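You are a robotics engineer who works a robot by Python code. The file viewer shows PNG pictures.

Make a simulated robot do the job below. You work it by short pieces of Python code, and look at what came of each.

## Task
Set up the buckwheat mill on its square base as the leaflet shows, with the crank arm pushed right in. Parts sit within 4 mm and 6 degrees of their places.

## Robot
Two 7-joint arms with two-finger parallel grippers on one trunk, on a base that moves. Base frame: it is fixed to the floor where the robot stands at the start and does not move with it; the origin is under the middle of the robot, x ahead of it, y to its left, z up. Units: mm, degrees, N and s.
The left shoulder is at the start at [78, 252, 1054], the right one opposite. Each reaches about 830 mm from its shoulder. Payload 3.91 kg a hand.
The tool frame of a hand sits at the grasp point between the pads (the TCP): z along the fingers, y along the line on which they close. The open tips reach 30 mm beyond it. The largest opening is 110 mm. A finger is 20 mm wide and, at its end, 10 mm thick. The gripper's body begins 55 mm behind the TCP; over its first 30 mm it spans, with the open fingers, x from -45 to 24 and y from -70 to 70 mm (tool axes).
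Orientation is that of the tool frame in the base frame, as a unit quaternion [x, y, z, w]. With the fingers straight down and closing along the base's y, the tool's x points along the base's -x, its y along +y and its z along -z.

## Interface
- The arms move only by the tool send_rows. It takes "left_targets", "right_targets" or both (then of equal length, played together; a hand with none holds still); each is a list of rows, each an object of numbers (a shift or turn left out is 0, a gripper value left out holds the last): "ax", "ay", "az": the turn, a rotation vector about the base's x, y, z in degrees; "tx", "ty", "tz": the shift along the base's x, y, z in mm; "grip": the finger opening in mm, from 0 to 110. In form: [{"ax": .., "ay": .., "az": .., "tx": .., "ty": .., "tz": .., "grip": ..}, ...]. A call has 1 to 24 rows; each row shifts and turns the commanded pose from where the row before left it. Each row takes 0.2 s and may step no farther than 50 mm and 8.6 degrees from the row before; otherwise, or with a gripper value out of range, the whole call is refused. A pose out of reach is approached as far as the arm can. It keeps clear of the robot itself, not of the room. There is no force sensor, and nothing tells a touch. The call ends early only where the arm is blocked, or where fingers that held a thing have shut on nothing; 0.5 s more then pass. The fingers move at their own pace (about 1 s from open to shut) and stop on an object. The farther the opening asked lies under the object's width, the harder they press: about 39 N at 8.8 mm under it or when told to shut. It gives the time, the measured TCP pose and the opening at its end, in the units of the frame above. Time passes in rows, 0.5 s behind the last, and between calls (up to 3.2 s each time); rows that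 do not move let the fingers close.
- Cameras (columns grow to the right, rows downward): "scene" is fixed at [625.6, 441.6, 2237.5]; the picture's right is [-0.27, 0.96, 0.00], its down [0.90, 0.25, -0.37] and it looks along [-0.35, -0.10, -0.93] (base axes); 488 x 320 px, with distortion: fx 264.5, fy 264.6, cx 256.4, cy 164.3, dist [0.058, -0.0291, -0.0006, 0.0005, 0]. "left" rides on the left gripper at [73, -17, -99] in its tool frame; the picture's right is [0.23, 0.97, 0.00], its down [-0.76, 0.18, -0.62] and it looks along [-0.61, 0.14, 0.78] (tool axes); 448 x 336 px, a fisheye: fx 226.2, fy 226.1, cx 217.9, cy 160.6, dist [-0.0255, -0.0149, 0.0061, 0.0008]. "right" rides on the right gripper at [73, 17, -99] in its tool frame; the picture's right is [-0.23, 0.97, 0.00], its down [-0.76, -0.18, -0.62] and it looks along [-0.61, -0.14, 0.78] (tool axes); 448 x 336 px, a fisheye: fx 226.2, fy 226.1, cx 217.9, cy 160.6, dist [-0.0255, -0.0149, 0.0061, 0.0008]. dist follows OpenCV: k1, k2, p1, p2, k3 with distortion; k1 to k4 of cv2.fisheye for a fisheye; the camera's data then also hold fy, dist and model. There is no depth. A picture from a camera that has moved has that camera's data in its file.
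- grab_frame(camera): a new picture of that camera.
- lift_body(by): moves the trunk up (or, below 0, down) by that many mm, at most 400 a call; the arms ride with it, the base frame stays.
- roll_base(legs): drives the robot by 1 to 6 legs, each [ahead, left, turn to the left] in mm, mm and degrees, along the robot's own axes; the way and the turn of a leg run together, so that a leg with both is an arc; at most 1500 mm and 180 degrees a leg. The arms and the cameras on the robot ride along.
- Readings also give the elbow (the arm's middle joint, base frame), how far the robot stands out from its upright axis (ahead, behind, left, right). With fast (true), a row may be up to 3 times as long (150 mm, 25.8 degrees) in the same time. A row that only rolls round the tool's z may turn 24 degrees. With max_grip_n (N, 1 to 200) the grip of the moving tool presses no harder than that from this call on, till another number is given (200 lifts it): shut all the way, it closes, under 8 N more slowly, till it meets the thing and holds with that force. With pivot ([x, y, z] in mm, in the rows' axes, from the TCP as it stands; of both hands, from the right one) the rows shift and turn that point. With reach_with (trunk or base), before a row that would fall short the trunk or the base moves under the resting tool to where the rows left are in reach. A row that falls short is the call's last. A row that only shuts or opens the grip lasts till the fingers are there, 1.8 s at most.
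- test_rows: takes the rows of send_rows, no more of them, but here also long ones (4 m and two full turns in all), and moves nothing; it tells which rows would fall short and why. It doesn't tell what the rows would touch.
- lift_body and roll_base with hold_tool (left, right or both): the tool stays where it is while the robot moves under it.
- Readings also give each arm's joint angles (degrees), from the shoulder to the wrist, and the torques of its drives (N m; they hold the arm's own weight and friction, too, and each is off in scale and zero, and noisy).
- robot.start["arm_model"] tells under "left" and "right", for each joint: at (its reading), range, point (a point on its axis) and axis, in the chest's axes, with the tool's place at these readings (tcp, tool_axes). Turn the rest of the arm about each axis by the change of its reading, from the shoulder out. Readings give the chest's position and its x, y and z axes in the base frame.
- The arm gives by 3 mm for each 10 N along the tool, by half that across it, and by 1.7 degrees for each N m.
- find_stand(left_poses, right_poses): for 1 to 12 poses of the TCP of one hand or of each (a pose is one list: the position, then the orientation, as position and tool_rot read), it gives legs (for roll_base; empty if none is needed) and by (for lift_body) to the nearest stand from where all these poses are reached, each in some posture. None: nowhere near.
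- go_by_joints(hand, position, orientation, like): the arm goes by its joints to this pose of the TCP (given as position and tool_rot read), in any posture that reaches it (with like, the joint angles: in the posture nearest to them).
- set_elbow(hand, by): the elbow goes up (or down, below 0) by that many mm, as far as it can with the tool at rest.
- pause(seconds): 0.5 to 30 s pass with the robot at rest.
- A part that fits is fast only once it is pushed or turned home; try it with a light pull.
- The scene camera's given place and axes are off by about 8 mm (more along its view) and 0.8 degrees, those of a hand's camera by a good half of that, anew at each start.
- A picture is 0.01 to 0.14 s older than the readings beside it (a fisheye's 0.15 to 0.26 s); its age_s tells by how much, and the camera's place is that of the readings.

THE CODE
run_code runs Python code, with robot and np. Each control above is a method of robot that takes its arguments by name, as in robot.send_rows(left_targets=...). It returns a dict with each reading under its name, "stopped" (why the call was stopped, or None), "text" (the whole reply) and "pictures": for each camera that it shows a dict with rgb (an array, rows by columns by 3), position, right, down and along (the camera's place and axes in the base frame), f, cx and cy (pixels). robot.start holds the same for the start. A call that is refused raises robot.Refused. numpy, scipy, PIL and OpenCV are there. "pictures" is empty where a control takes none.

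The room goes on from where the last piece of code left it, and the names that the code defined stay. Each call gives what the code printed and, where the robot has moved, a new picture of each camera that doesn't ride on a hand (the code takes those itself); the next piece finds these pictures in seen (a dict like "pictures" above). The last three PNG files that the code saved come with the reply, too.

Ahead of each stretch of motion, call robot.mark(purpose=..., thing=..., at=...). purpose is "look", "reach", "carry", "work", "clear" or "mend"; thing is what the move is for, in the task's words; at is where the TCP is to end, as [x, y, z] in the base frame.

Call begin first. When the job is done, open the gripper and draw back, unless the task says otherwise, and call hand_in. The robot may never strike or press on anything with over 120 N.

Request:
begin()

```text
The code runs in /workdir/runs/start0.
time: 0.0
left_position: [387.6, 188.7, 1017.5]
left_tool_rot: [-0.001, 1.0, 0.001, 0.0]
left_opening: 109.9
left_joint angles: [122.3, 42.9, -58.9, 124.4, -71.7, 115.2, -94.3]
left_joint torques: [13.43, 1.26, 6.13, -1.58, -0.05, -0.06, -0.02]
left_elbow: [341.1, 461.0, 1068.1]
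right_position: [389.0, -188.8, 1041.7]
right_tool_rot: [0.0, 1.0, 0.0, 0.0]
right_opening: 109.9
right_joint angles: [127.6, 42.6, -60.5, 122.0, -68.0, 115.2, -94.8]
right_joint torques: [13.15, 0.38, 6.01, -0.58, -0.3, 0.14, 0.19]
right_elbow: [338.1, -459.2, 1090.7]
trunk travel left (down, up): [-316.0, 198.0]
robot x, y, heading: [0.5, -0.8, -0.2]
stands out: [440.0, 313.0, 535.0, 534.0]
chest position: [61.9, 0.6, 1066.1]
chest axes: [[0.8411, 0.0, -0.5408], [0.0, 1.0, 0.0], [0.5408, 0.0, 0.8411]]
at 0 s; pictures: scene
```

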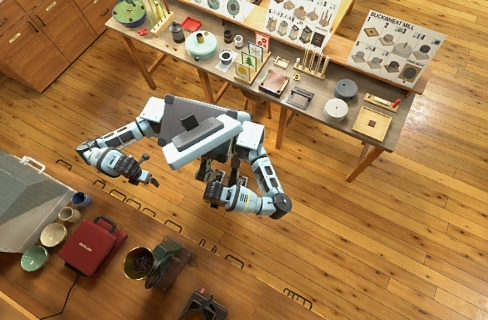

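```python
from PIL import Image
import cv2, json
print(robot.start.keys())
print(robot.start['text'])
print(json.dumps(robot.start['arm_model'],default=str))
p=robot.start['pictures']['scene']
print({k:v for k,v in p.items() if k!='rgb'})
im=Image.fromarray(p['rgb'])
im.resize((488*3,320*3),Image.LANCZOS).save('s0.png')
im.crop((290,0,470,170)).resize((180*6,170*6),Image.LANCZOS).save('s1.png')
l=robot.grab_frame(camera='left'); r=robot.grab_frame(camera='right')
print(l.keys()); print(l['text'])
Image.fromarray(np.hstack([l['pictures']['left']['rgb'],r['pictures']['right']['rgb']])).save('h0.png')
```

```text
dict_keys(['stopped', 'text', 'time', 'left_position', 'left_tool_rot', 'left_opening', 'left_joint angles', 'left_joint torques', 'left_elbow', 'right_position', 'right_tool_rot', 'right_opening', 'right_joint angles', 'right_joint torques', 'right_elbow', 'trunk travel left (down, up)', 'robot x, y, heading', 'stands out', 'chest position', 'chest axes', 'pictures', 'arm_model'])
time: 0.0
left_position: [387.6, 188.7, 1017.5]
left_tool_rot: [-0.001, 1.0, 0.001, 0.0]
left_opening: 109.9
left_joint angles: [122.3, 42.9, -58.9, 124.4, -71.7, 115.2, -94.3]
left_joint torques: [13.43, 1.26, 6.13, -1.58, -0.05, -0.06, -0.02]
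left_elbow: [341.1, 461.0, 1068.1]
right_position: [389.0, -188.8, 1041.7]
right_tool_rot: [0.0, 1.0, 0.0, 0.0]
right_opening: 109.9
right_joint angles: [127.6, 42.6, -60.5, 122.0, -68.0, 115.2, -94.8]
right_joint torques: [13.15, 0.38, 6.01, -0.58, -0.3, 0.14, 0.19]
right_elbow: [338.1, -459.2, 1090.7]
trunk travel left (down, up): [-316.0, 198.0]
robot x, y, heading: [0.5, -0.8, -0.2]
stands out: [440.0, 313.0, 535.0, 534.0]
chest position: [61.9, 0.6, 1066.1]
chest axes: [[0.8411, 0.0, -0.5408], [0.0, 1.0, 0.0], [0.5408, 0.0, 0.8411]]
{"left": {"at": [122.32, 42.86, -58.93, 124.43, -71.66, 115.16, -94.3], "range": [[-66.0, 170.0], [-23.0, 147.0], [-147.0, 147.0], [2.0, 144.0], [-164.0, 164.0], [-115.0, 115.0], [-172.0, 172.0]], "point": [[20.0, 182.0, 0.0], [20.0, 252.0, 0.0], [81.8, 319.9, 39.1], [232.7, 459.5, 152.9], [234.8, 377.0, 214.1], [198.9, 188.5, 296.6], [228.7, 188.5, 250.3]], "axis": [[0.0, -1.0, 0.0], [-0.5347, 0.0, 0.8451], [-0.6195, -0.6802, -0.3919], [0.7546, -0.3783, -0.5362], [0.1717, 0.9025, -0.3951], [0.8386, 0.0766, 0.5393], [-0.5409, 0.0, 0.8411]], "slides": [false, false, false, false, false, false, false], "tcp": [301.7, 188.5, 136.8], "tool_axes": [[-0.8411, -0.0016, -0.5409], [-0.0013, 1.0, -0.0008], [0.5409, 0.0, -0.8411]]}, "right": {"at": [127.61, 42.64, -60.54, 121.96, -68.05, 115.16, -94.77], "range": [[-66.0, 170.0], [-23.0, 147.0], [-147.0, 147.0], [2.0, 144.0], [-164.0, 164.0], [-115.0, 115.0], [-172.0, 172.0]], "point": [[20.0, -182.0, 0.0], [20.0, -252.0, 0.0], [78.2, -319.6, 44.8], [219.0, -458.2, 171.9], [220.1, -376.6, 234.4], [185.2, -188.2, 317.6], [215.0, -188.2, 271.3]], "axis": [[0.0, -1.0, 0.0], [0.6103, 0.0, -0.7922], [0.5827, -0.6774, 0.449], [-0.7953, -0.3618, 0.4864], [-0.1667, 0.902, 0.3983], [-0.8379, 0.0834, -0.5394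], [0.5413, -0.0001, -0.8408]], "slides": [false, false, false, false, false, false, false], "tcp": [288.1, -188.2, 157.8], "tool_axes": [[-0.8408, 0.0002, -0.5413], [0.0002, 1.0, 0.0], [0.5413, -0.0001, -0.8408]]}}
{'position': array([ 625.6,  441.6, 2237.5]), 'right': array([-0.2705,  0.9627,  0.    ]), 'down': array([ 0.8956,  0.2516, -0.3669]), 'along': array([-0.3532, -0.0992, -0.9303]), 'f': 264.5, 'cx': 256.4, 'cy': 164.3, 'fy': 264.6, 'dist': array([ 0.058 , -0.0291, -0.0006,  0.0005,  0.    ]), 'model': 'radial', 'age_s': 0.028}
dict_keys(['stopped', 'text', 'taken', 'pictures'])
taken
at 0 s; pictures: s0.png, s1.png, h0.png
```

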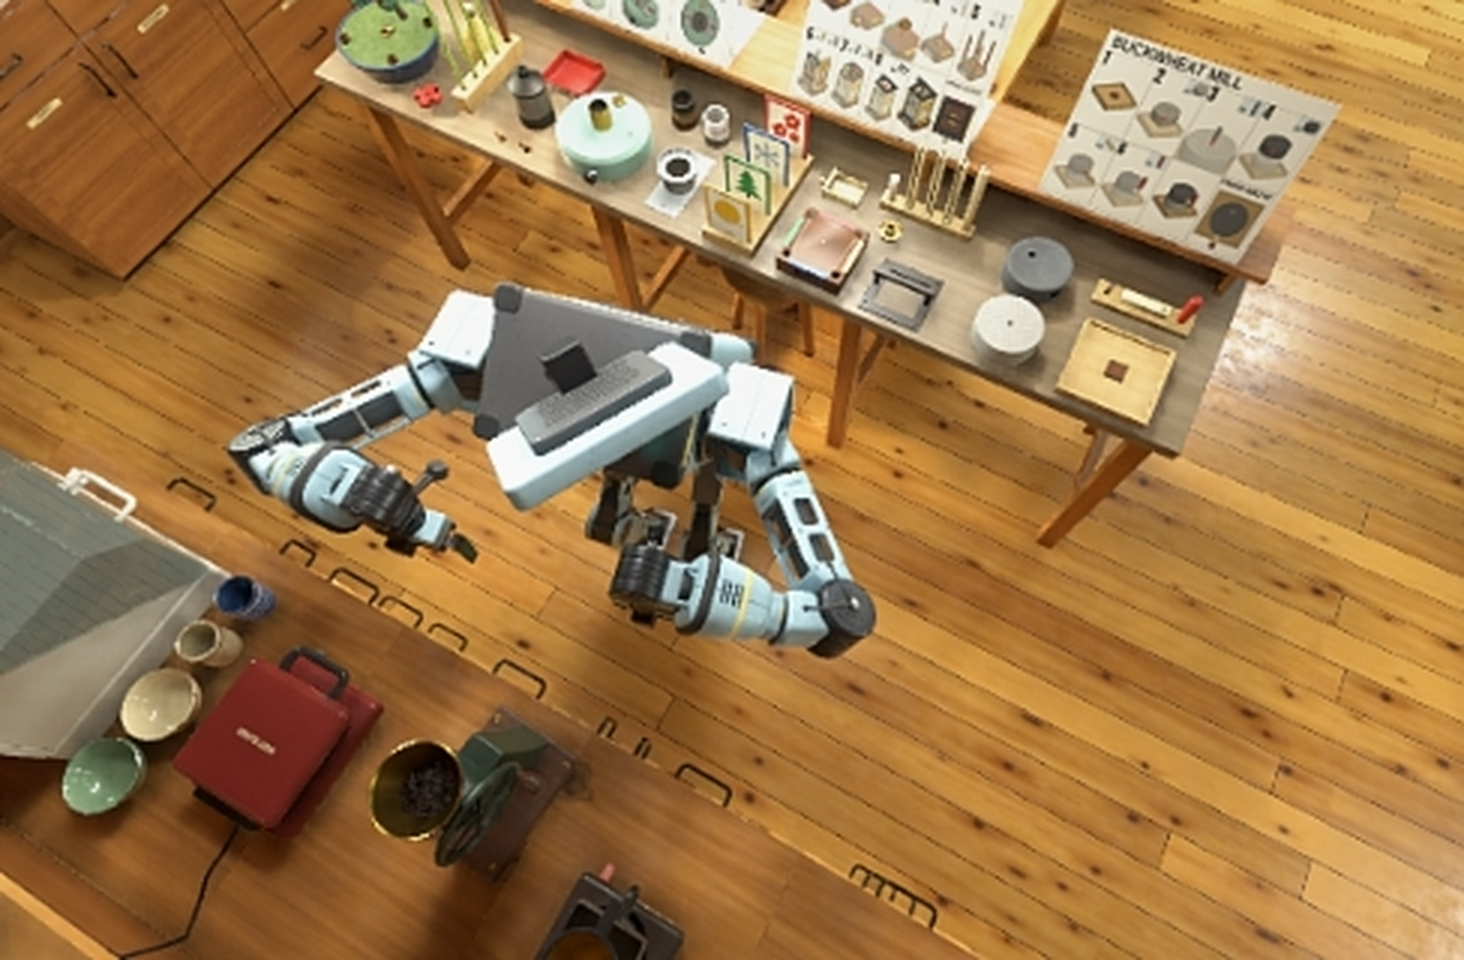

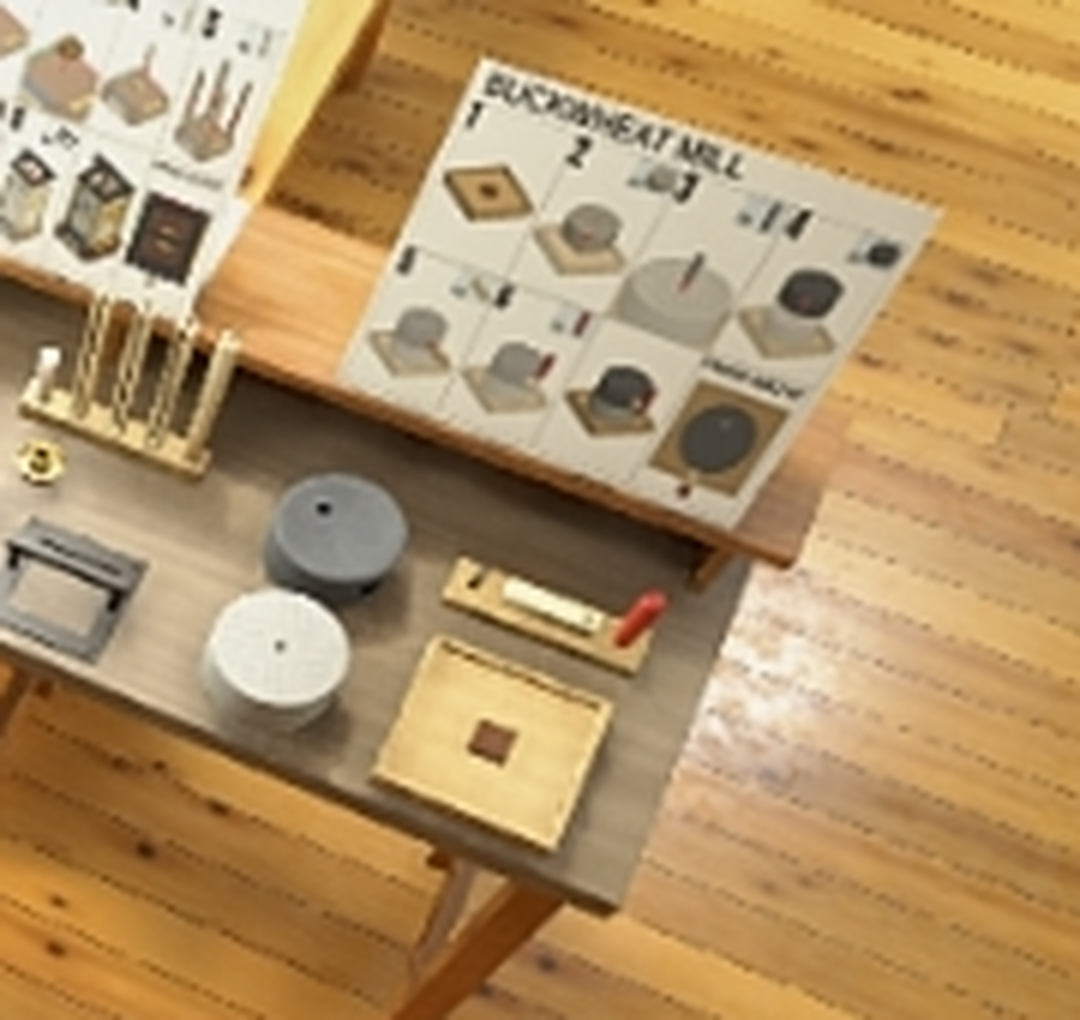

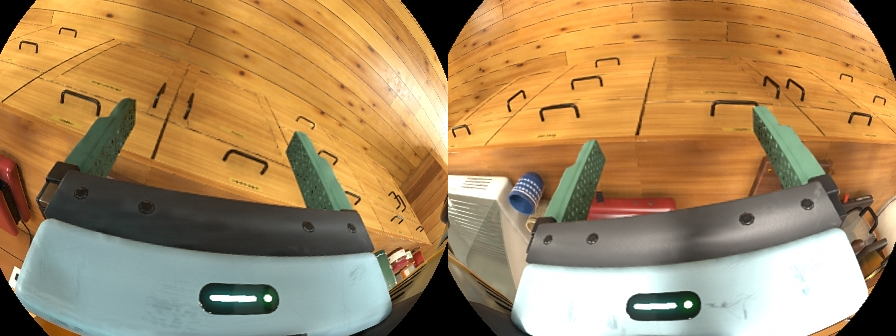

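```python
from scipy.spatial.transform import Rotation as R
np.set_printoptions(precision=1,suppress=True)
def KD(p):
    K=np.array([[p['f'],0,p['cx']],[0,p.get('fy',p['f']),p['cy']],[0,0,1.]])
    return K,np.array(p['dist'],float)
def camR(p): return np.array([p['right'],p['down'],p['along']],float).T
def ray(p,uv):
    K,D=KD(p); a=np.array(uv,float).reshape(-1,1,2)
    if p['model']=='radial': n=cv2.undistortPoints(a,K,D)
    else: n=cv2.fisheye.undistortPoints(a,K,D)
    n=n.reshape(-1,2); d=np.c_[n,np.ones(len(n))]@camR(p).T
    d/=np.linalg.norm(d,axis=1)[:,None]
    return d if np.ndim(uv)>1 else d[0]
def onz(p,uv,z):
    d=ray(p,uv); o=np.array(p['position'])
    t=(z-o[2])/d[...,2]
    return o+d*np.asarray(t)[...,None]
def proj(p,P):
    P=np.array(P,float); c=(P.reshape(-1,3)-p['position'])@camR(p)
    K,D=KD(p)
    if p['model']=='radial': uv=cv2.projectPoints(c,np.zeros(3),np.zeros(3),K,D)[0].reshape(-1,2)
    else:
        r=np.hypot(c[:,0],c[:,1]); th=np.arctan2(r,c[:,2])
        td=th*(1+D[0]*th**2+D[1]*th**4+D[2]*th**6+D[3]*th**8)
        uv=np.c_[K[0,0]*td*c[:,0]/np.maximum(r,1e-9)+K[0,2],K[1,1]*td*c[:,1]/np.maximum(r,1e-9)+K[1,2]]
    return uv if P.ndim>1 else uv[0]
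def tri(obs):
    A=np.zeros((3,3));b=np.zeros(3)
    for p,uv in obs:
        d=ray(p,uv);M=np.eye(3)-np.outer(d,d);A+=M;b+=M@p['position']
    X=np.linalg.solve(A,b)
    return X,[np.round(proj(p,X)-uv,1) for p,uv in obs]
def grab(cam,n=1):
    ps=[robot.grab_frame(camera=cam)['pictures'][cam] for _ in range(n)]
    q=dict(ps[-1]); q['rgb']=np.mean([x['rgb'].astype(float) for x in ps],0).round().astype(np.uint8)
    return q
def crop(p,box,s,name=None,rot=False):
    im=Image.fromarray(p['rgb']).crop(box).resize(((box[2]-box[0])*s,(box[3]-box[1])*s),Image.LANCZOS)
    if rot: im=im.rotate(180)
    if name: im.save(name)
    return im
S=grab('scene',6)
crop(S,(340,0,455,100),10,'s1.png')
crop(S,(315,70,425,160),10,'s2.png')
print('legs',onz(S,np.array([[1045,542],[835,443],[460,265]])/3-.33,0))
for z in (700,750,800,850,900):
    print(z,'table corners',onz(S,np.array([[1177,452],[315,73],[1247,283]])/3-.33,z)[:,:2].tolist())
    print('   base',onz(S,np.array([[1115,370]])/3-.33,z),'counter edge',onz(S,np.array([[280,560],[990,960]])/3-.33,z)[:,:2].tolist())
print('stool',onz(S,np.array([[810,352],[762,365],[735,330]])/3,0), onz(S,np.array([[770,300]])/3,450))
```

```text
legs [[ -295.9  1021.9     0. ]
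 [ -441.9   350.9     0. ]
 [ -739.4 -1029.5     0. ]]
700 table corners [[-279.5560650225693, 1073.5435862238464], [-755.3209138547792, -1155.2070765553394], [-747.530693702526, 1182.5193603428766]]
   base [[-443.4  926.4  700. ]] counter edge [[441.0272659467031, -620.5628876097663], [746.633726228245, 855.7711984021319]]
750 table corners [[-250.12009542833937, 1052.9925752897375], [-710.4129166562496, -1103.2783911389051], [-702.8760369967528, 1158.424421795141]]
   base [[-408.6  910.7  750. ]] counter edge [[447.02963128176964, -586.0210050858715], [742.6976700907411, 842.3022163402738]]
800 table corners [[-220.6841258341094, 1032.4415643556288], [-665.5049194577203, -1051.3497057224718], [-658.2213802909795, 1134.3294832474048]]
   base [[-373.8  894.9  800. ]] counter edge [[453.03199661683624, -551.4791225619766], [738.7616139532372, 828.833234278416]]
850 table corners [[-191.24815623987968, 1011.8905534215199], [-620.596922259191, -999.4210203060378], [-613.5667235852064, 1110.2345446996692]]
   base [[-339.1  879.1  850. ]] counter edge [[459.0343619519028, -516.9372400380818], [734.8255578157333, 815.364252216558]]
900 table corners [[-161.81218664564972, 991.3395424874111], [-575.6889250606615, -947.492334889604], [-568.9120668794332, 1086.1396061519333]]
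   base [[-304.3  863.4  900. ]] counter edge [[465.0367272869694, -482.3953575141869], [730.8895016782294, 801.8952701547]]
stool [[-733.7  197.6    0. ]
 [-645.    60.5    0. ]
 [-747.5  -61.     0. ]] [[-585.8  103.5  450. ]]
at 0 s; pictures: s1.png, s2.png
```

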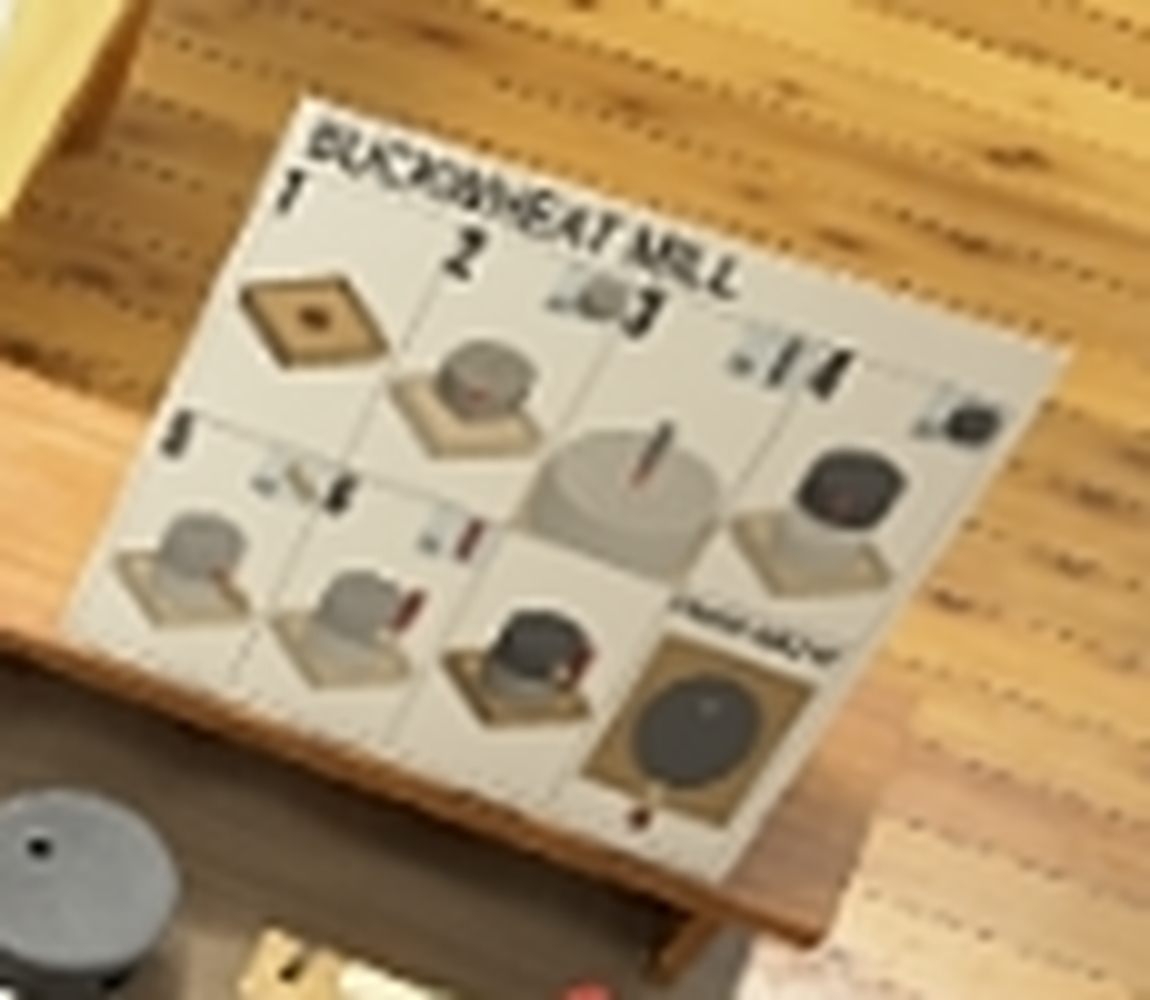

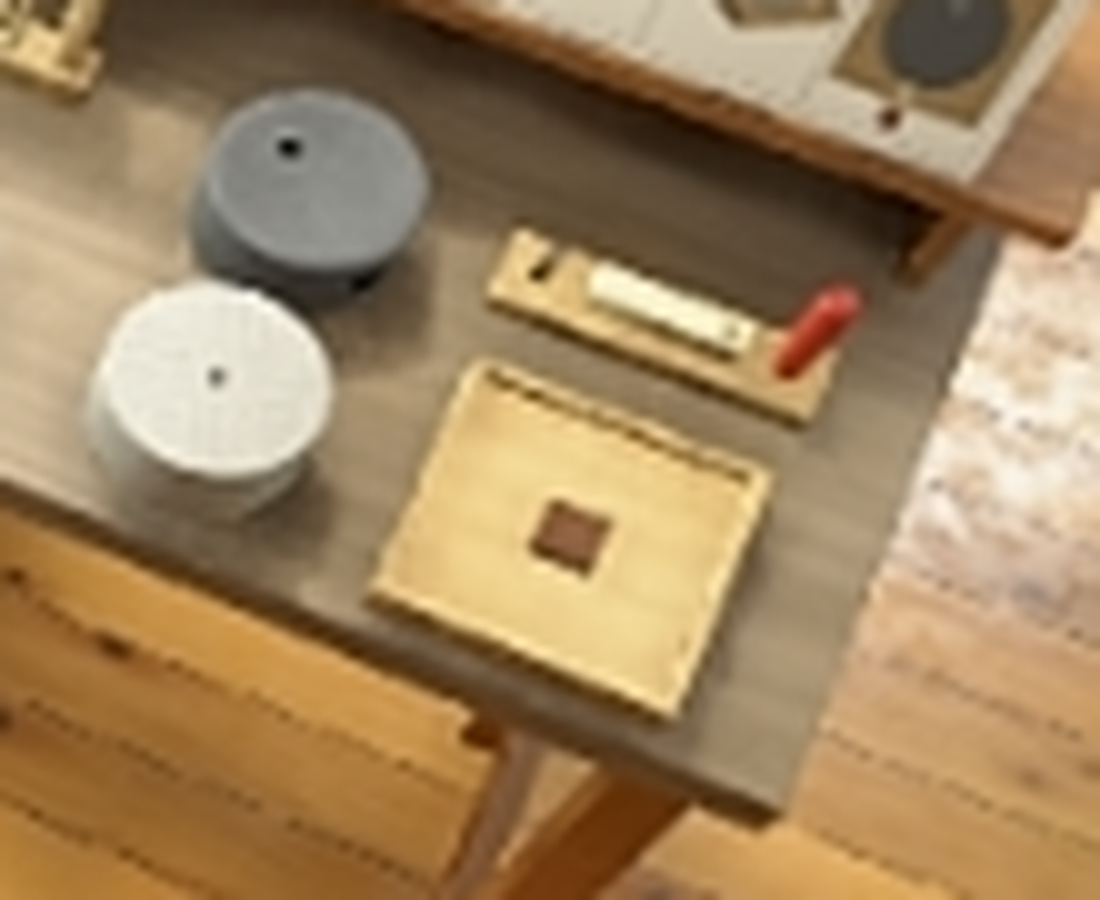

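```python
def c2(u,v): return [315+u/10-.45,70+v/10-.45]
h=np.radians(168); U=np.array([np.cos(h),np.sin(h),0]); V=np.array([-np.sin(h),np.cos(h),0]); Z=np.array([0,0,1.])
def T(P): return np.array(P)@np.array([U,V,Z]).T
for zt in (700,750,800,850):
    print('table z',zt)
    w=onz(S,[c2(97,380),c2(333,385),c2(210,281),c2(225,476),c2(217,376)],zt+60); print(' white',T(w).round().tolist(),np.linalg.norm(w[0]-w[1]),np.linalg.norm(w[2]-w[3]))
    w=onz(S,[c2(207,175),c2(430,185),c2(310,90),c2(325,270),c2(290,147)],zt+60); print(' dark',T(w).round().tolist(),np.linalg.norm(w[0]-w[1]),np.linalg.norm(w[2]-w[3]))
    w=onz(S,[c2(368,590),c2(675,712),c2(772,468),c2(475,358),c2(571,535)],zt+20); print(' tray',T(w).round().tolist())
    w=onz(S,[c2(487,292),c2(808,415),c2(520,230),c2(538,275),c2(595,280),c2(748,338),c2(785,372)],zt+15); print(' rack',T(w).round().tolist())
    w=onz(S,[c2(0,478),c2(778,808),c2(1000,240)],zt); print(' table',T(w).round().tolist())
print('legs',T(onz(S,np.array([[1045,542],[835,443],[460,265]])/3-.33,0)))
for z in (900,1000,1100,1200):
    print(z,T(onz(S,np.array([[420,790],[510,715],[500,790],[240,595],[320,655],[100,480],[610,875],[990,960]])/3,z)).round().tolist())
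L0=grab('left',3);R0=grab('right',3)
crop(L0,(0,0,448,336),3,'l.png',True);crop(R0,(0,0,448,336),3,'r.png',True)
```

```text
table z 700
 white [[553.0, -498.0, 760.0], [619.0, -634.0, 760.0], [657.0, -534.0, 760.0], [523.0, -598.0, 760.0], [591.0, -566.0, 760.0]] 151.53481763512372 148.29383992509847
 dark [[735.0, -501.0, 760.0], [794.0, -635.0, 760.0], [831.0, -537.0, 760.0], [700.0, -598.0, 760.0], [781.0, -542.0, 760.0]] 146.89742903621584 145.17509858008057
 tray [[514.0, -712.0, 720.0], [519.0, -912.0, 720.0], [719.0, -911.0, 720.0], [712.0, -712.0, 720.0], [612.0, -813.0, 720.0]]
 rack [[769.0, -702.0, 715.0], [773.0, -920.0, 715.0], [827.0, -704.0, 715.0], [798.0, -727.0, 715.0], [811.0, -762.0, 715.0], [813.0, -867.0, 715.0], [798.0, -897.0, 715.0]]
 table [[496.0, -468.0, 700.0], [498.0, -994.0, 700.0], [978.0, -996.0, 700.0]]
table z 750
 white [[516.0, -500.0, 810.0], [580.0, -632.0, 810.0], [617.0, -535.0, 810.0], [488.0, -597.0, 810.0], [553.0, -565.0, 810.0]] 146.40673582006028 143.2754358667194
 dark [[692.0, -503.0, 810.0], [750.0, -633.0, 810.0], [785.0, -537.0, 810.0], [658.0, -597.0, 810.0], [737.0, -542.0, 810.0]] 141.9262808454809 140.2622356839695
 tray [[480.0, -707.0, 770.0], [485.0, -900.0, 770.0], [678.0, -899.0, 770.0], [671.0, -707.0, 770.0], [575.0, -804.0, 770.0]]
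 rack [[727.0, -697.0, 765.0], [730.0, -908.0, 765.0], [783.0, -700.0, 765.0], [754.0, -722.0, 765.0], [767.0, -756.0, 765.0], [769.0, -857.0, 765.0], [755.0, -886.0, 765.0]]
 table [[463.0, -471.0, 750.0], [464.0, -980.0, 750.0], [930.0, -981.0, 750.0]]
table z 800
 white [[480.0, -502.0, 860.0], [542.0, -629.0, 860.0], [578.0, -536.0, 860.0], [453.0, -596.0, 860.0], [516.0, -565.0, 860.0]] 141.2786540049969 138.25703180834046
 dark [[650.0, -505.0, 860.0], [705.0, -630.0, 860.0], [740.0, -538.0, 860.0], [617.0, -595.0, 860.0], [693.0, -543.0, 860.0]] 136.95513265474597 135.3493727878584
 tray [[446.0, -702.0, 820.0], [451.0, -889.0, 820.0], [637.0, -888.0, 820.0], [631.0, -702.0, 820.0], [537.0, -796.0, 820.0]]
 rack [[685.0, -693.0, 815.0], [688.0, -897.0, 815.0], [738.0, -695.0, 815.0], [711.0, -716.0, 815.0], [724.0, -749.0, 815.0], [725.0, -847.0, 815.0], [711.0, -875.0, 815.0]]
 table [[430.0, -474.0, 800.0], [431.0, -966.0, 800.0], [881.0, -967.0, 800.0]]
table z 850
 white [[444.0, -504.0, 910.0], [503.0, -627.0, 910.0], [538.0, -537.0, 910.0], [417.0, -594.0, 910.0], [478.0, -565.0, 910.0]] 136.15057218993346 133.23862774996147
 dark [[607.0, -507.0, 910.0], [661.0, -628.0, 910.0], [694.0, -539.0, 910.0], [576.0, -594.0, 910.0], [649.0, -544.0, 910.0]] 131.9839844640111 130.4365098917475
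 tray [[412.0, -697.0, 870.0], [417.0, -877.0, 870.0], [596.0, -876.0, 870.0], [590.0, -697.0, 870.0], [500.0, -788.0, 870.0]]
 rack [[642.0, -688.0, 865.0], [645.0, -885.0, 865.0], [694.0, -690.0, 865.0], [668.0, -711.0, 865.0], [680.0, -743.0, 865.0], [681.0, -837.0, 865.0], [668.0, -864.0, 865.0]]
 table [[397.0, -477.0, 850.0], [398.0, -952.0, 850.0], [832.0, -953.0, 850.0]]
legs [[ 501.9 -938.1    0. ]
 [ 505.2 -251.4    0. ]
 [ 509.2 1160.7    0. ]]
900 [[-747.0, -66.0, 900.0], [-590.0, -125.0, 900.0], [-691.0, -176.0, 900.0], [-634.0, 390.0, 900.0], [-653.0, 207.0, 900.0], [-585.0, 748.0, 900.0], [-713.0, -392.0, 900.0], [-549.0, -938.0, 900.0]]
1000 [[-730.0, -103.0, 1000.0], [-585.0, -158.0, 1000.0], [-678.0, -205.0, 1000.0], [-626.0, 319.0, 1000.0], [-643.0, 149.0, 1000.0], [-580.0, 650.0, 1000.0], [-698.0, -405.0, 1000.0], [-547.0, -910.0, 1000.0]]
1100 [[-713.0, -140.0, 1100.0], [-580.0, -190.0, 1100.0], [-665.0, -234.0, 1100.0], [-617.0, 248.0, 1100.0], [-633.0, 92.0, 1100.0], [-575.0, 552.0, 1100.0], [-684.0, -417.0, 1100.0], [-544.0, -882.0, 1100.0]]
1200 [[-696.0, -177.0, 1200.0], [-575.0, -223.0, 1200.0], [-652.0, -263.0, 1200.0], [-609.0, 177.0, 1200.0], [-623.0, 34.0, 1200.0], [-570.0, 454.0, 1200.0], [-669.0, -430.0, 1200.0], [-542.0, -854.0, 1200.0]]
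at 0 s; pictures: l.png, r.png
```

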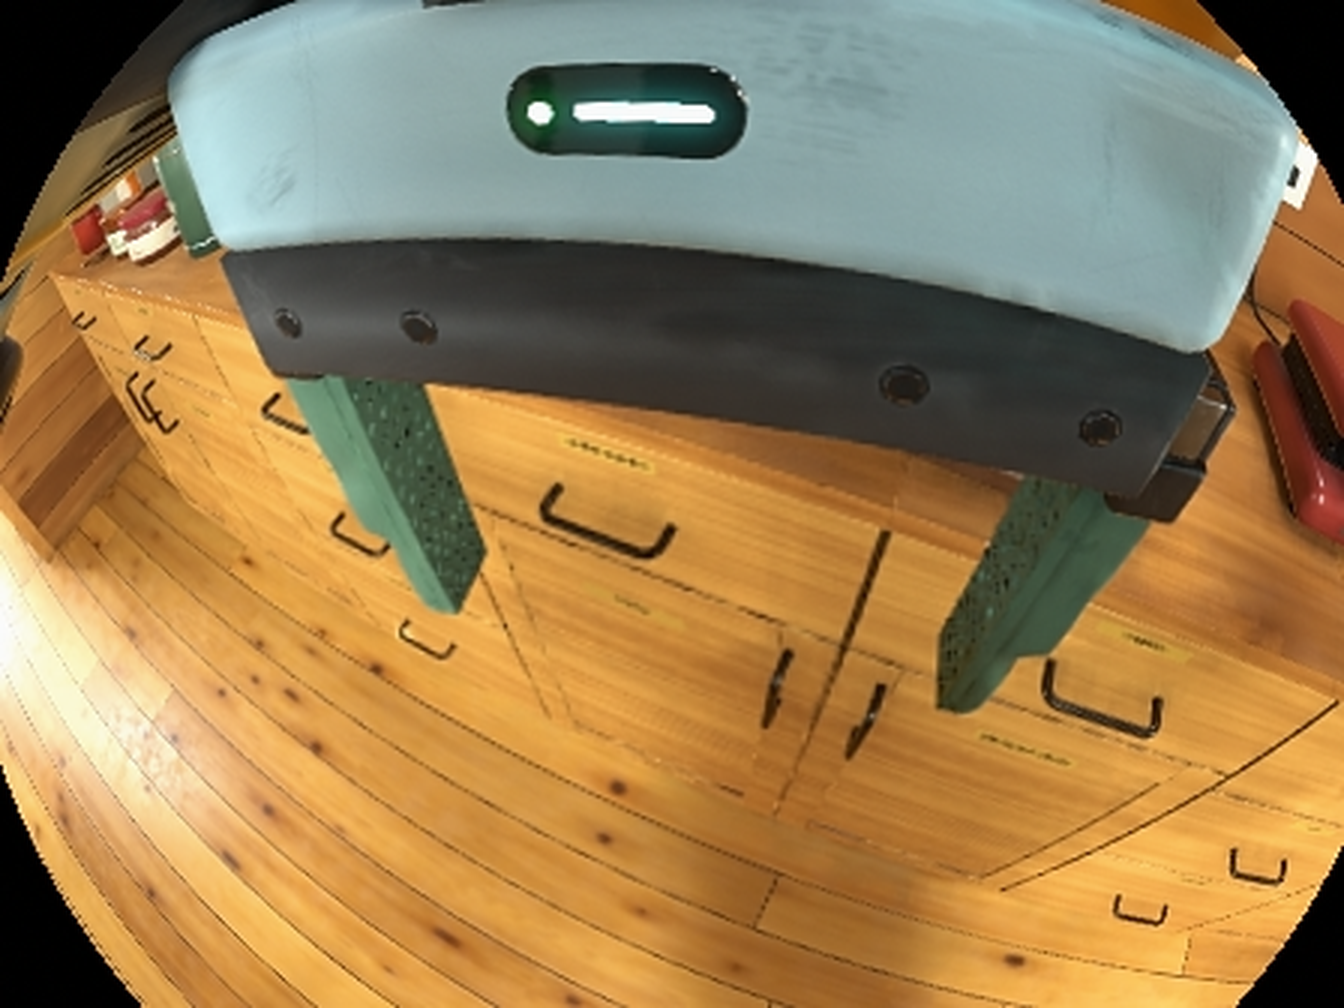

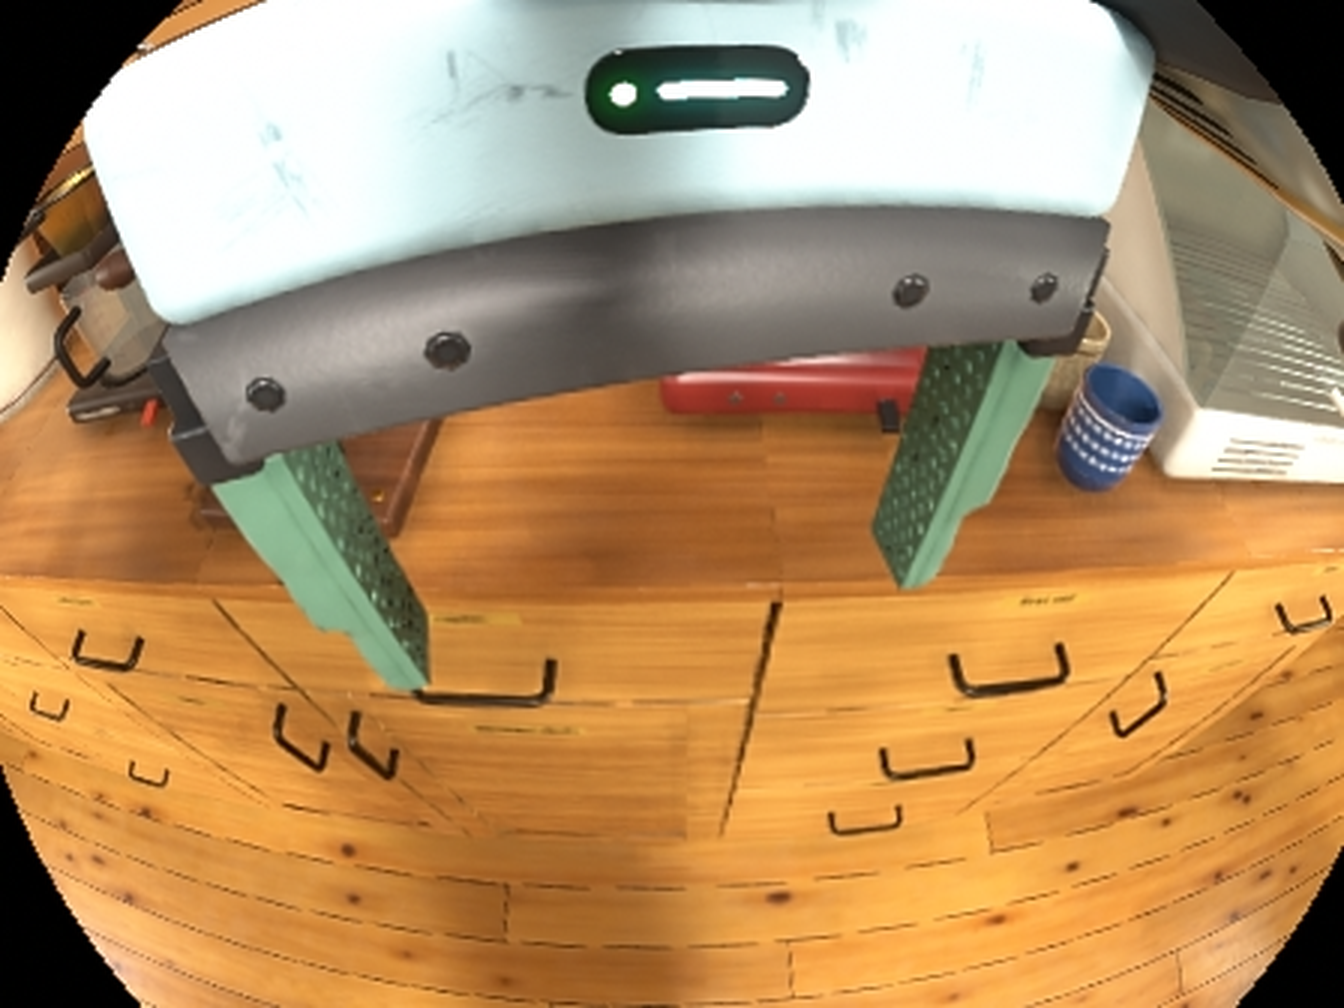

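```python
crop(S,(130,85,310,230),6,'s1.png')
def Wd(t): return np.array(t,float)@np.array([U,V,Z])
qd=(R.from_euler('z',168,degrees=True)*R.from_quat([0,1,0,0])).as_quat().tolist()
lp=[list(Wd(t))+qd for t in [(553,-485,790),(722,-487,790),(575,-724,900)]]
rp=[list(Wd(t))+qd for t in [(553,-645,790),(722,-647,790),(575,-884,900),(754,-722,790),(755,-886,830),(768,-830,790)]]
lp=[[float(x) for x in p] for p in lp];rp=[[float(x) for x in p] for p in rp]
r=robot.find_stand(left_poses=lp,right_poses=rp);print(r['text'])
print([m for m in dir(robot) if not m.startswith('_')])
```

```text
legs: None
by: None
['Refused', 'start']
at 0 s; pictures: scene, s1.png
```

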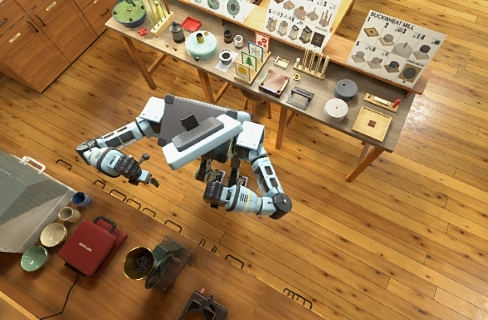

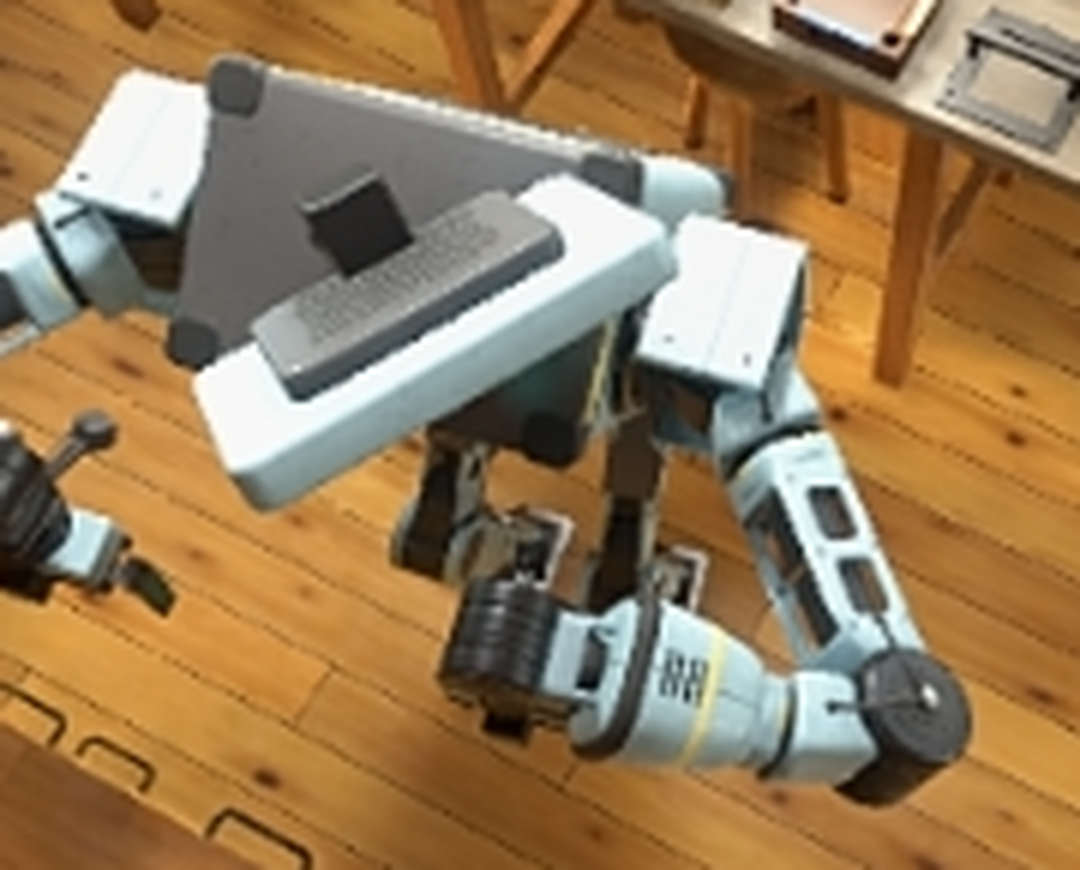

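```python
from scipy.optimize import least_squares
AM=robot.start['arm_model']
def fk(hand,q):
    m=AM[hand];Rm=np.eye(3);t=np.zeros(3);pts=[]
    for i in range(7):
        p=np.array(m['point'][i]);a=np.array(m['axis'][i]);a=a/np.linalg.norm(a)
        pts.append(Rm@p+t)
        Ri=R.from_rotvec(a*np.radians(q[i]-m['at'][i])).as_matrix()
        t=Rm@(p-Ri@p)+t;Rm=Rm@Ri
    return Rm@np.array(m['tcp'])+t,Rm@np.array(m['tool_axes']).T,np.array(pts)
st=robot.start
Cp=np.array(st['chest position']);Ca=np.array(st['chest axes']).T
p,Rm,pts=fk('left',st['left_joint angles']);print(Ca@p+Cp,Ca@Rm,pts@Ca.T+Cp)
def ik(hand,P,Rt,q0=None,Cp=Cp,Ca=Ca):
    m=AM[hand];lo,hi=np.array(m['range']).T
    q0=np.clip(np.array(m['at'] if q0 is None else q0,float),lo+3.01,hi-3.01)
    def f(q):
        p,Rm,_=fk(hand,q)
        return np.r_[Ca@p+Cp-P,R.from_matrix(Ca@Rm@Rt.T).as_rotvec()*300,(q-q0)*0.01]
    s=least_squares(f,q0,bounds=(lo+3,hi-3))
    return s.x,np.linalg.norm(s.fun[:6]),Ca@fk(hand,s.x)[2][3]+Cp
D0=R.from_quat([0,1,0,0])
def Rz(a): return R.from_euler('z',a,degrees=True)
for hand,P,yaw in [('left',(403,210,790),-90),('right',(403,60,790),90),('left',(425,-30,800),-90),('right',(425,-180,800),90),('left',(572,210,790),-90),('right',(572,60,790),90),('left',(425,-30,900),-90),('right',(605,-22,800),0),('right',(615,-130,800),90),('right',(300,-104,880),0),('right',(300,-104,980),0)]:
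    q,e,el=ik(hand,np.array(P),(Rz(yaw)*D0).as_matrix());print(hand,P,yaw,q,round(e,1),el)
def rel(P,yaw): return [float(x) for x in P]+(Rz(yaw)*D0).as_quat().tolist()
r=robot.find_stand(left_poses=[rel((403,210,790),-90),rel((425,-30,800),-90),rel((572,210,790),-90),rel((425,-30,900),-90)],right_poses=[rel((403,60,790),90),rel((425,-180,800),90),rel((572,60,790),90),rel((605,-22,800),0),rel((615,-130,800),90),rel((300,-104,880),0),rel((300,-104,980),0)]);print(r['text'])
```

```text
[ 389.9  189.5 1018.1] [[-1. -0.  0.]
 [-0.  1.  0.]
 [-0.  0. -1.]] [[  78.7  182.6 1055.3]
 [  78.7  252.6 1055.3]
 [ 151.8  320.6 1054.7]
 [ 340.2  460.3 1068.8]
 [ 375.1  377.9 1119.2]
 [ 389.8  189.4 1208.1]
 [ 389.8  189.4 1153. ]]
left (403, 210, 790) -90 [ 153.2   31.1 -144.   134.2 -102.8   48.2 -169. ] 44.8 [ 344.6  409.2 1183.5]
right (403, 60, 790) 90 [ 127.6    1.9 -107.7  102.3  -90.    71.9 -169. ] 10.4 [ 411.9 -233.8 1074.6]
left (425, -30, 800) -90 [ 130.5    6.4 -109.2  105.7  -90.    70.5 -169. ] 23.6 [ 410.9  261.3 1090.4]
right (425, -180, 800) 90 [ 155.4   24.3 -144.   130.4  -97.8   43.8 -169. ] 48.5 [ 353.2 -372.4 1202.5]
left (572, 210, 790) -90 [ 148.3   23.7 -144.   112.8 -105.4   42.6 -169. ] 122.0 [ 370.6  370.2 1167.7]
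right (572, 60, 790) 90 [ 135.9   -1.9 -121.9   89.   -90.    56.1 -169. ] 106.9 [ 405.4 -215.1 1115.2]
left (425, -30, 900) -90 [ 122.9    9.   -84.2  106.6  -90.    95.9 -169. ] 27.5 [ 412.1  275.2 1059.1]
right (605, -22, 800) 0 [ 113.7    6.6  -86.4   62.8  -99.1   88.1 -124. ] 0.0 [ 408.9 -260.  1004.8]
right (615, -130, 800) 90 [ 148.7   12.  -144.   103.9  -97.7   37.1 -169. ] 131.4 [ 385.2 -303.5 1177.7]
right (300, -104, 880) 0 [102.4  27.6 -68.  141.  -91.8 111.6 -70.4] 4.2 [ 371.1 -381.1  958.6]
right (300, -104, 980) 0 [127.   29.4 -67.8 137.4 -69.2 103.3 -68.9] 0.0 [ 380.6 -390.7 1088.8]
legs: [[0.0, 150.0, 0.0], [0.0, 0.0, -15.0]]
by: -100.0
at 0 s; pictures: scene
```

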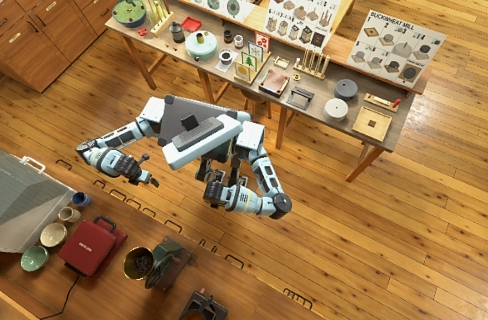

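```python
def leg(p0,h0,p1,h1):
    th=np.radians(h1-h0);d=Rz(-h0).apply(np.r_[np.array(p1[:2])-np.array(p0[:2]),0])[:2]
    Vm=np.eye(2) if abs(th)<1e-6 else np.array([[np.sin(th),-(1-np.cos(th))],[1-np.cos(th),np.sin(th)]])/th
    a=np.linalg.solve(Vm,d);return [float(a[0]),float(a[1]),float(h1-h0)]
p1=Wd((30,-600,0));p2=Wd((150,-700,0))
legs=[leg((0.5,-0.8),-0.2,p1,5),leg(p1,5,p2,168)]
print(legs)
robot.mark(purpose='reach',thing='buckwheat mill parts on the table',at=(p2+Rz(168).apply([389,-189,1042])).tolist())
st=robot.roll_base(legs=legs);print(st['text'])
L1=grab('left',4);R1=grab('right',4)
crop(L1,(0,0,448,336),3,'l.png',True);crop(R1,(0,0,448,336),3,'r.png',True)
```

```text
[[119.73146445546375, 589.6331720052461, 5.2], [167.7546038273176, 149.4346426868956, 163.0]]
time: 12.4
left_position: [-422.1, 626.7, 1016.8]
left_tool_rot: [0.994, -0.113, 0.0, 0.0]
left_opening: 109.9
left_joint angles: [122.3, 42.9, -58.9, 124.4, -71.7, 115.2, -94.3]
left_joint torques: [13.9, 0.61, 5.42, -1.53, -0.05, -0.01, -0.04]
left_elbow: [-434.0, 349.9, 1067.2]
right_position: [-338.0, 994.7, 1042.5]
right_tool_rot: [0.994, -0.114, 0.0, 0.0]
right_opening: 109.9
right_joint angles: [127.6, 42.6, -60.5, 122.0, -68.0, 115.2, -94.8]
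right_joint torques: [12.86, 0.6, 6.14, -0.4, -0.28, 0.09, 0.17]
right_elbow: [-228.7, 1249.5, 1089.8]
trunk travel left (down, up): [-316.0, 198.0]
robot x, y, heading: [-2.6, 722.3, 167.0]
stands out: [440.0, 313.0, 535.0, 534.0]
chest position: [-59.2, 737.2, 1065.1]
chest axes: [[-0.8197, 0.1889, -0.5407], [-0.2247, -0.9744, 0.0002], [-0.5268, 0.1216, 0.8412]]
cut short: leg 2
at 12 s; pictures: scene, l.png, r.png
```

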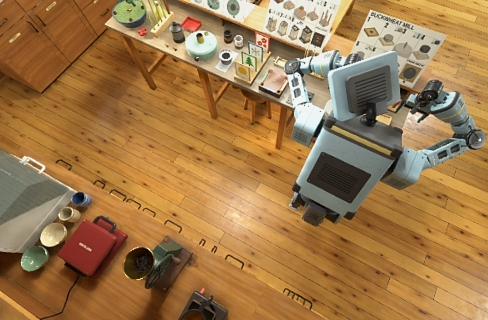

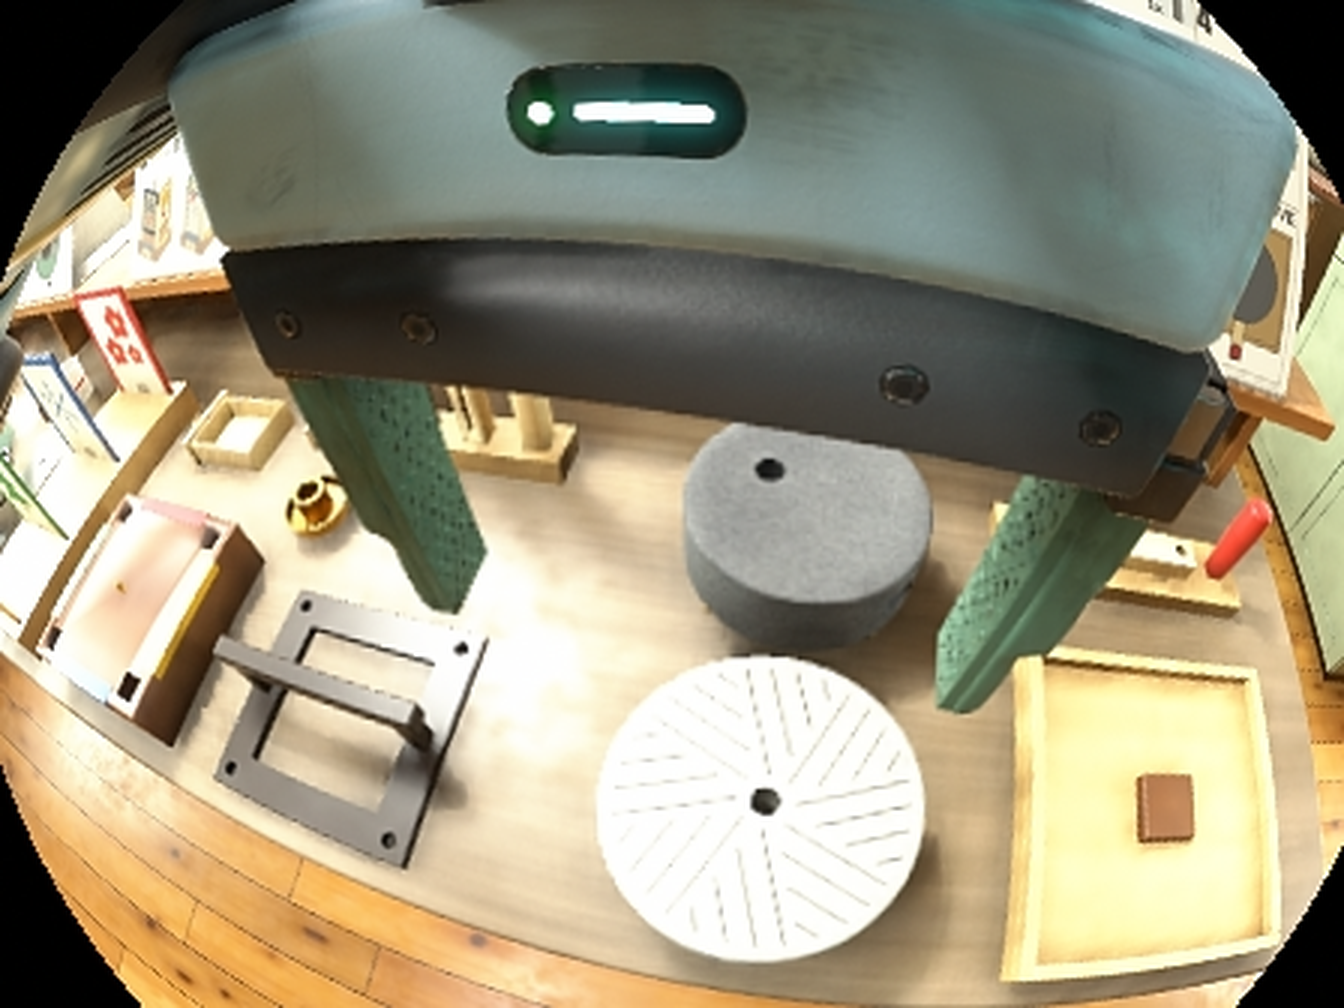

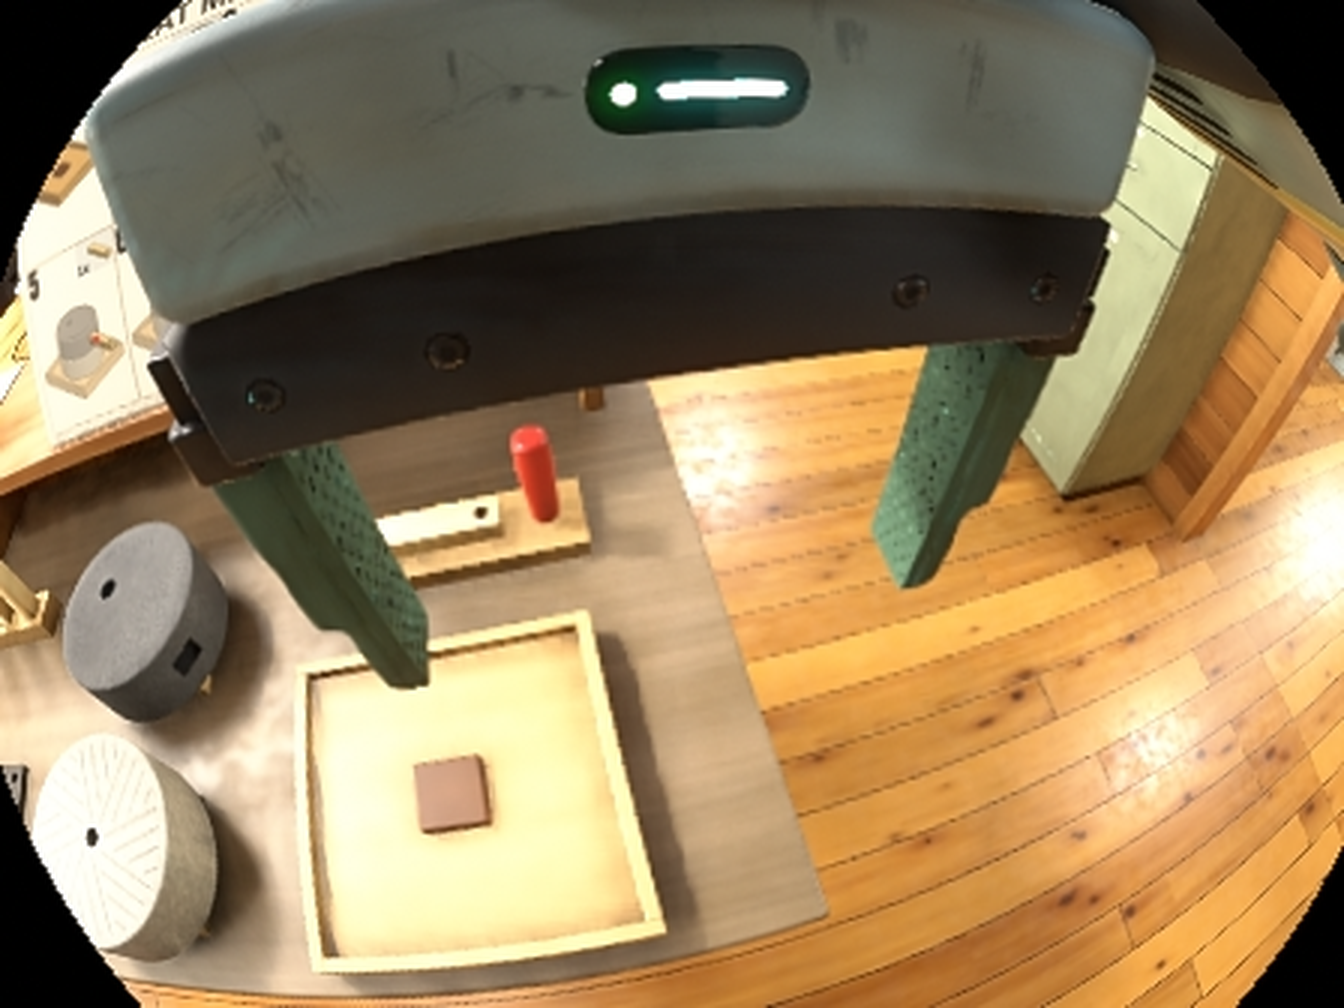

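```python
print(st['stopped'],[k for k in st])
def r3(u,v): return np.array([448-(u+.5)/3-.5,336-(v+.5)/3-.5])
for n,a,b in [('white hole',(765,801),(92,836)),('feed',(769,468),(107,588)),('crank hole',(1181,549),(481,513)),('tray FL',(1003,979),(313,971)),('tray BR',(1257,668),(586,611)),('tray BL',(1016,657),(296,666)),('boss BL',(1142,774),(415,763)),('boss BR',(1193,774),(479,755)),('boss FR',(1195,836),(488,822)),('boss FL',(1143,841),(422,831)),('handle top',(1259,512),(529,437))]:
    X,e=tri([(L1,r3(*a)),(R1,r3(*b))]);print(n,T(X),e)
def view(p,P,fov=30,size=900,up=None,name=None):
    """pinhole view toward P; returns image and a camera dict"""
    a=np.array(P,float)-p['position'];a/=np.linalg.norm(a)
    up=Z if up is None else np.array(up,float)
    r=np.cross(a,up);r/=np.linalg.norm(r);d=np.cross(a,r)
    f=size/2/np.tan(np.radians(fov/2));c=(size-1)/2
    g=np.mgrid[0:size,0:size];dirs=a+((g[1]-c)/f)[...,None]*r+((g[0]-c)/f)[...,None]*d
    uv=proj(p,(p['position']+dirs.reshape(-1,3)*100)).reshape(size,size,2).astype(np.float32)
    im=cv2.remap(p['rgb'],uv[...,0],uv[...,1],cv2.INTER_LANCZOS4)
    q=dict(rgb=im,position=np.array(p['position']),right=r,down=d,along=a,f=f,fy=f,cx=c,cy=c,dist=np.zeros(5),model='radial')
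    if name: Image.fromarray(im).save(name)
    return q
va=view(R1,Wd((553,-565,790)),32,name='a.png')
vb=view(R1,Wd((722,-567,790)),30,name='b.png')
vc=view(R1,R1['position']+ray(R1,r3(85,330))*100,25,name='c.png')
```

```text
None ['stopped', 'text', 'time', 'left_position', 'left_tool_rot', 'left_opening', 'left_joint angles', 'left_joint torques', 'left_elbow', 'right_position', 'right_tool_rot', 'right_opening', 'right_joint angles', 'right_joint torques', 'right_elbow', 'trunk travel left (down, up)', 'robot x, y, heading', 'stands out', 'chest position', 'chest axes', 'cut short', 'pictures']
white hole [ 548.4 -557.2  848.9] [array([-0.4,  2. ]), array([-0.2, -1.4])]
feed [ 730.  -531.5  848. ] [array([-0.2,  1.6]), array([-0.3, -1.2])]
crank hole [ 750.4 -821.9  820.3] [array([-0.1,  0.4]), array([-0.1, -0.3])]
tray FL [ 483.2 -689.5  801.5] [array([-0.2,  1.3]), array([-0.2, -1.2])]
tray BR [ 665.9 -876.7  816.2] [array([-0.1,  0.5]), array([-0.2, -0.6])]
tray BL [ 665.8 -689.2  804.7] [array([-0.7,  3.7]), array([-0.6, -3.3])]
boss BL [ 594.7 -768.4  808.2] [array([-0.2,  1.5]), array([-0.3, -1.5])]
boss BR [ 593.4 -805.8  811.4] [array([-0.1,  1. ]), array([-0.2, -1. ])]
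boss FR [ 556.3 -805.5  810.4] [array([-0.2,  1.1]), array([-0.3, -1.1])]
boss FL [ 556.  -768.2  807.2] [array([-0.3,  1.7]), array([-0.3, -1.7])]
handle top [ 751.5 -863.2  872.4] [array([-0.2,  1.3]), array([-0.3, -1.4])]
at 12 s; pictures: a.png, b.png, c.png
```

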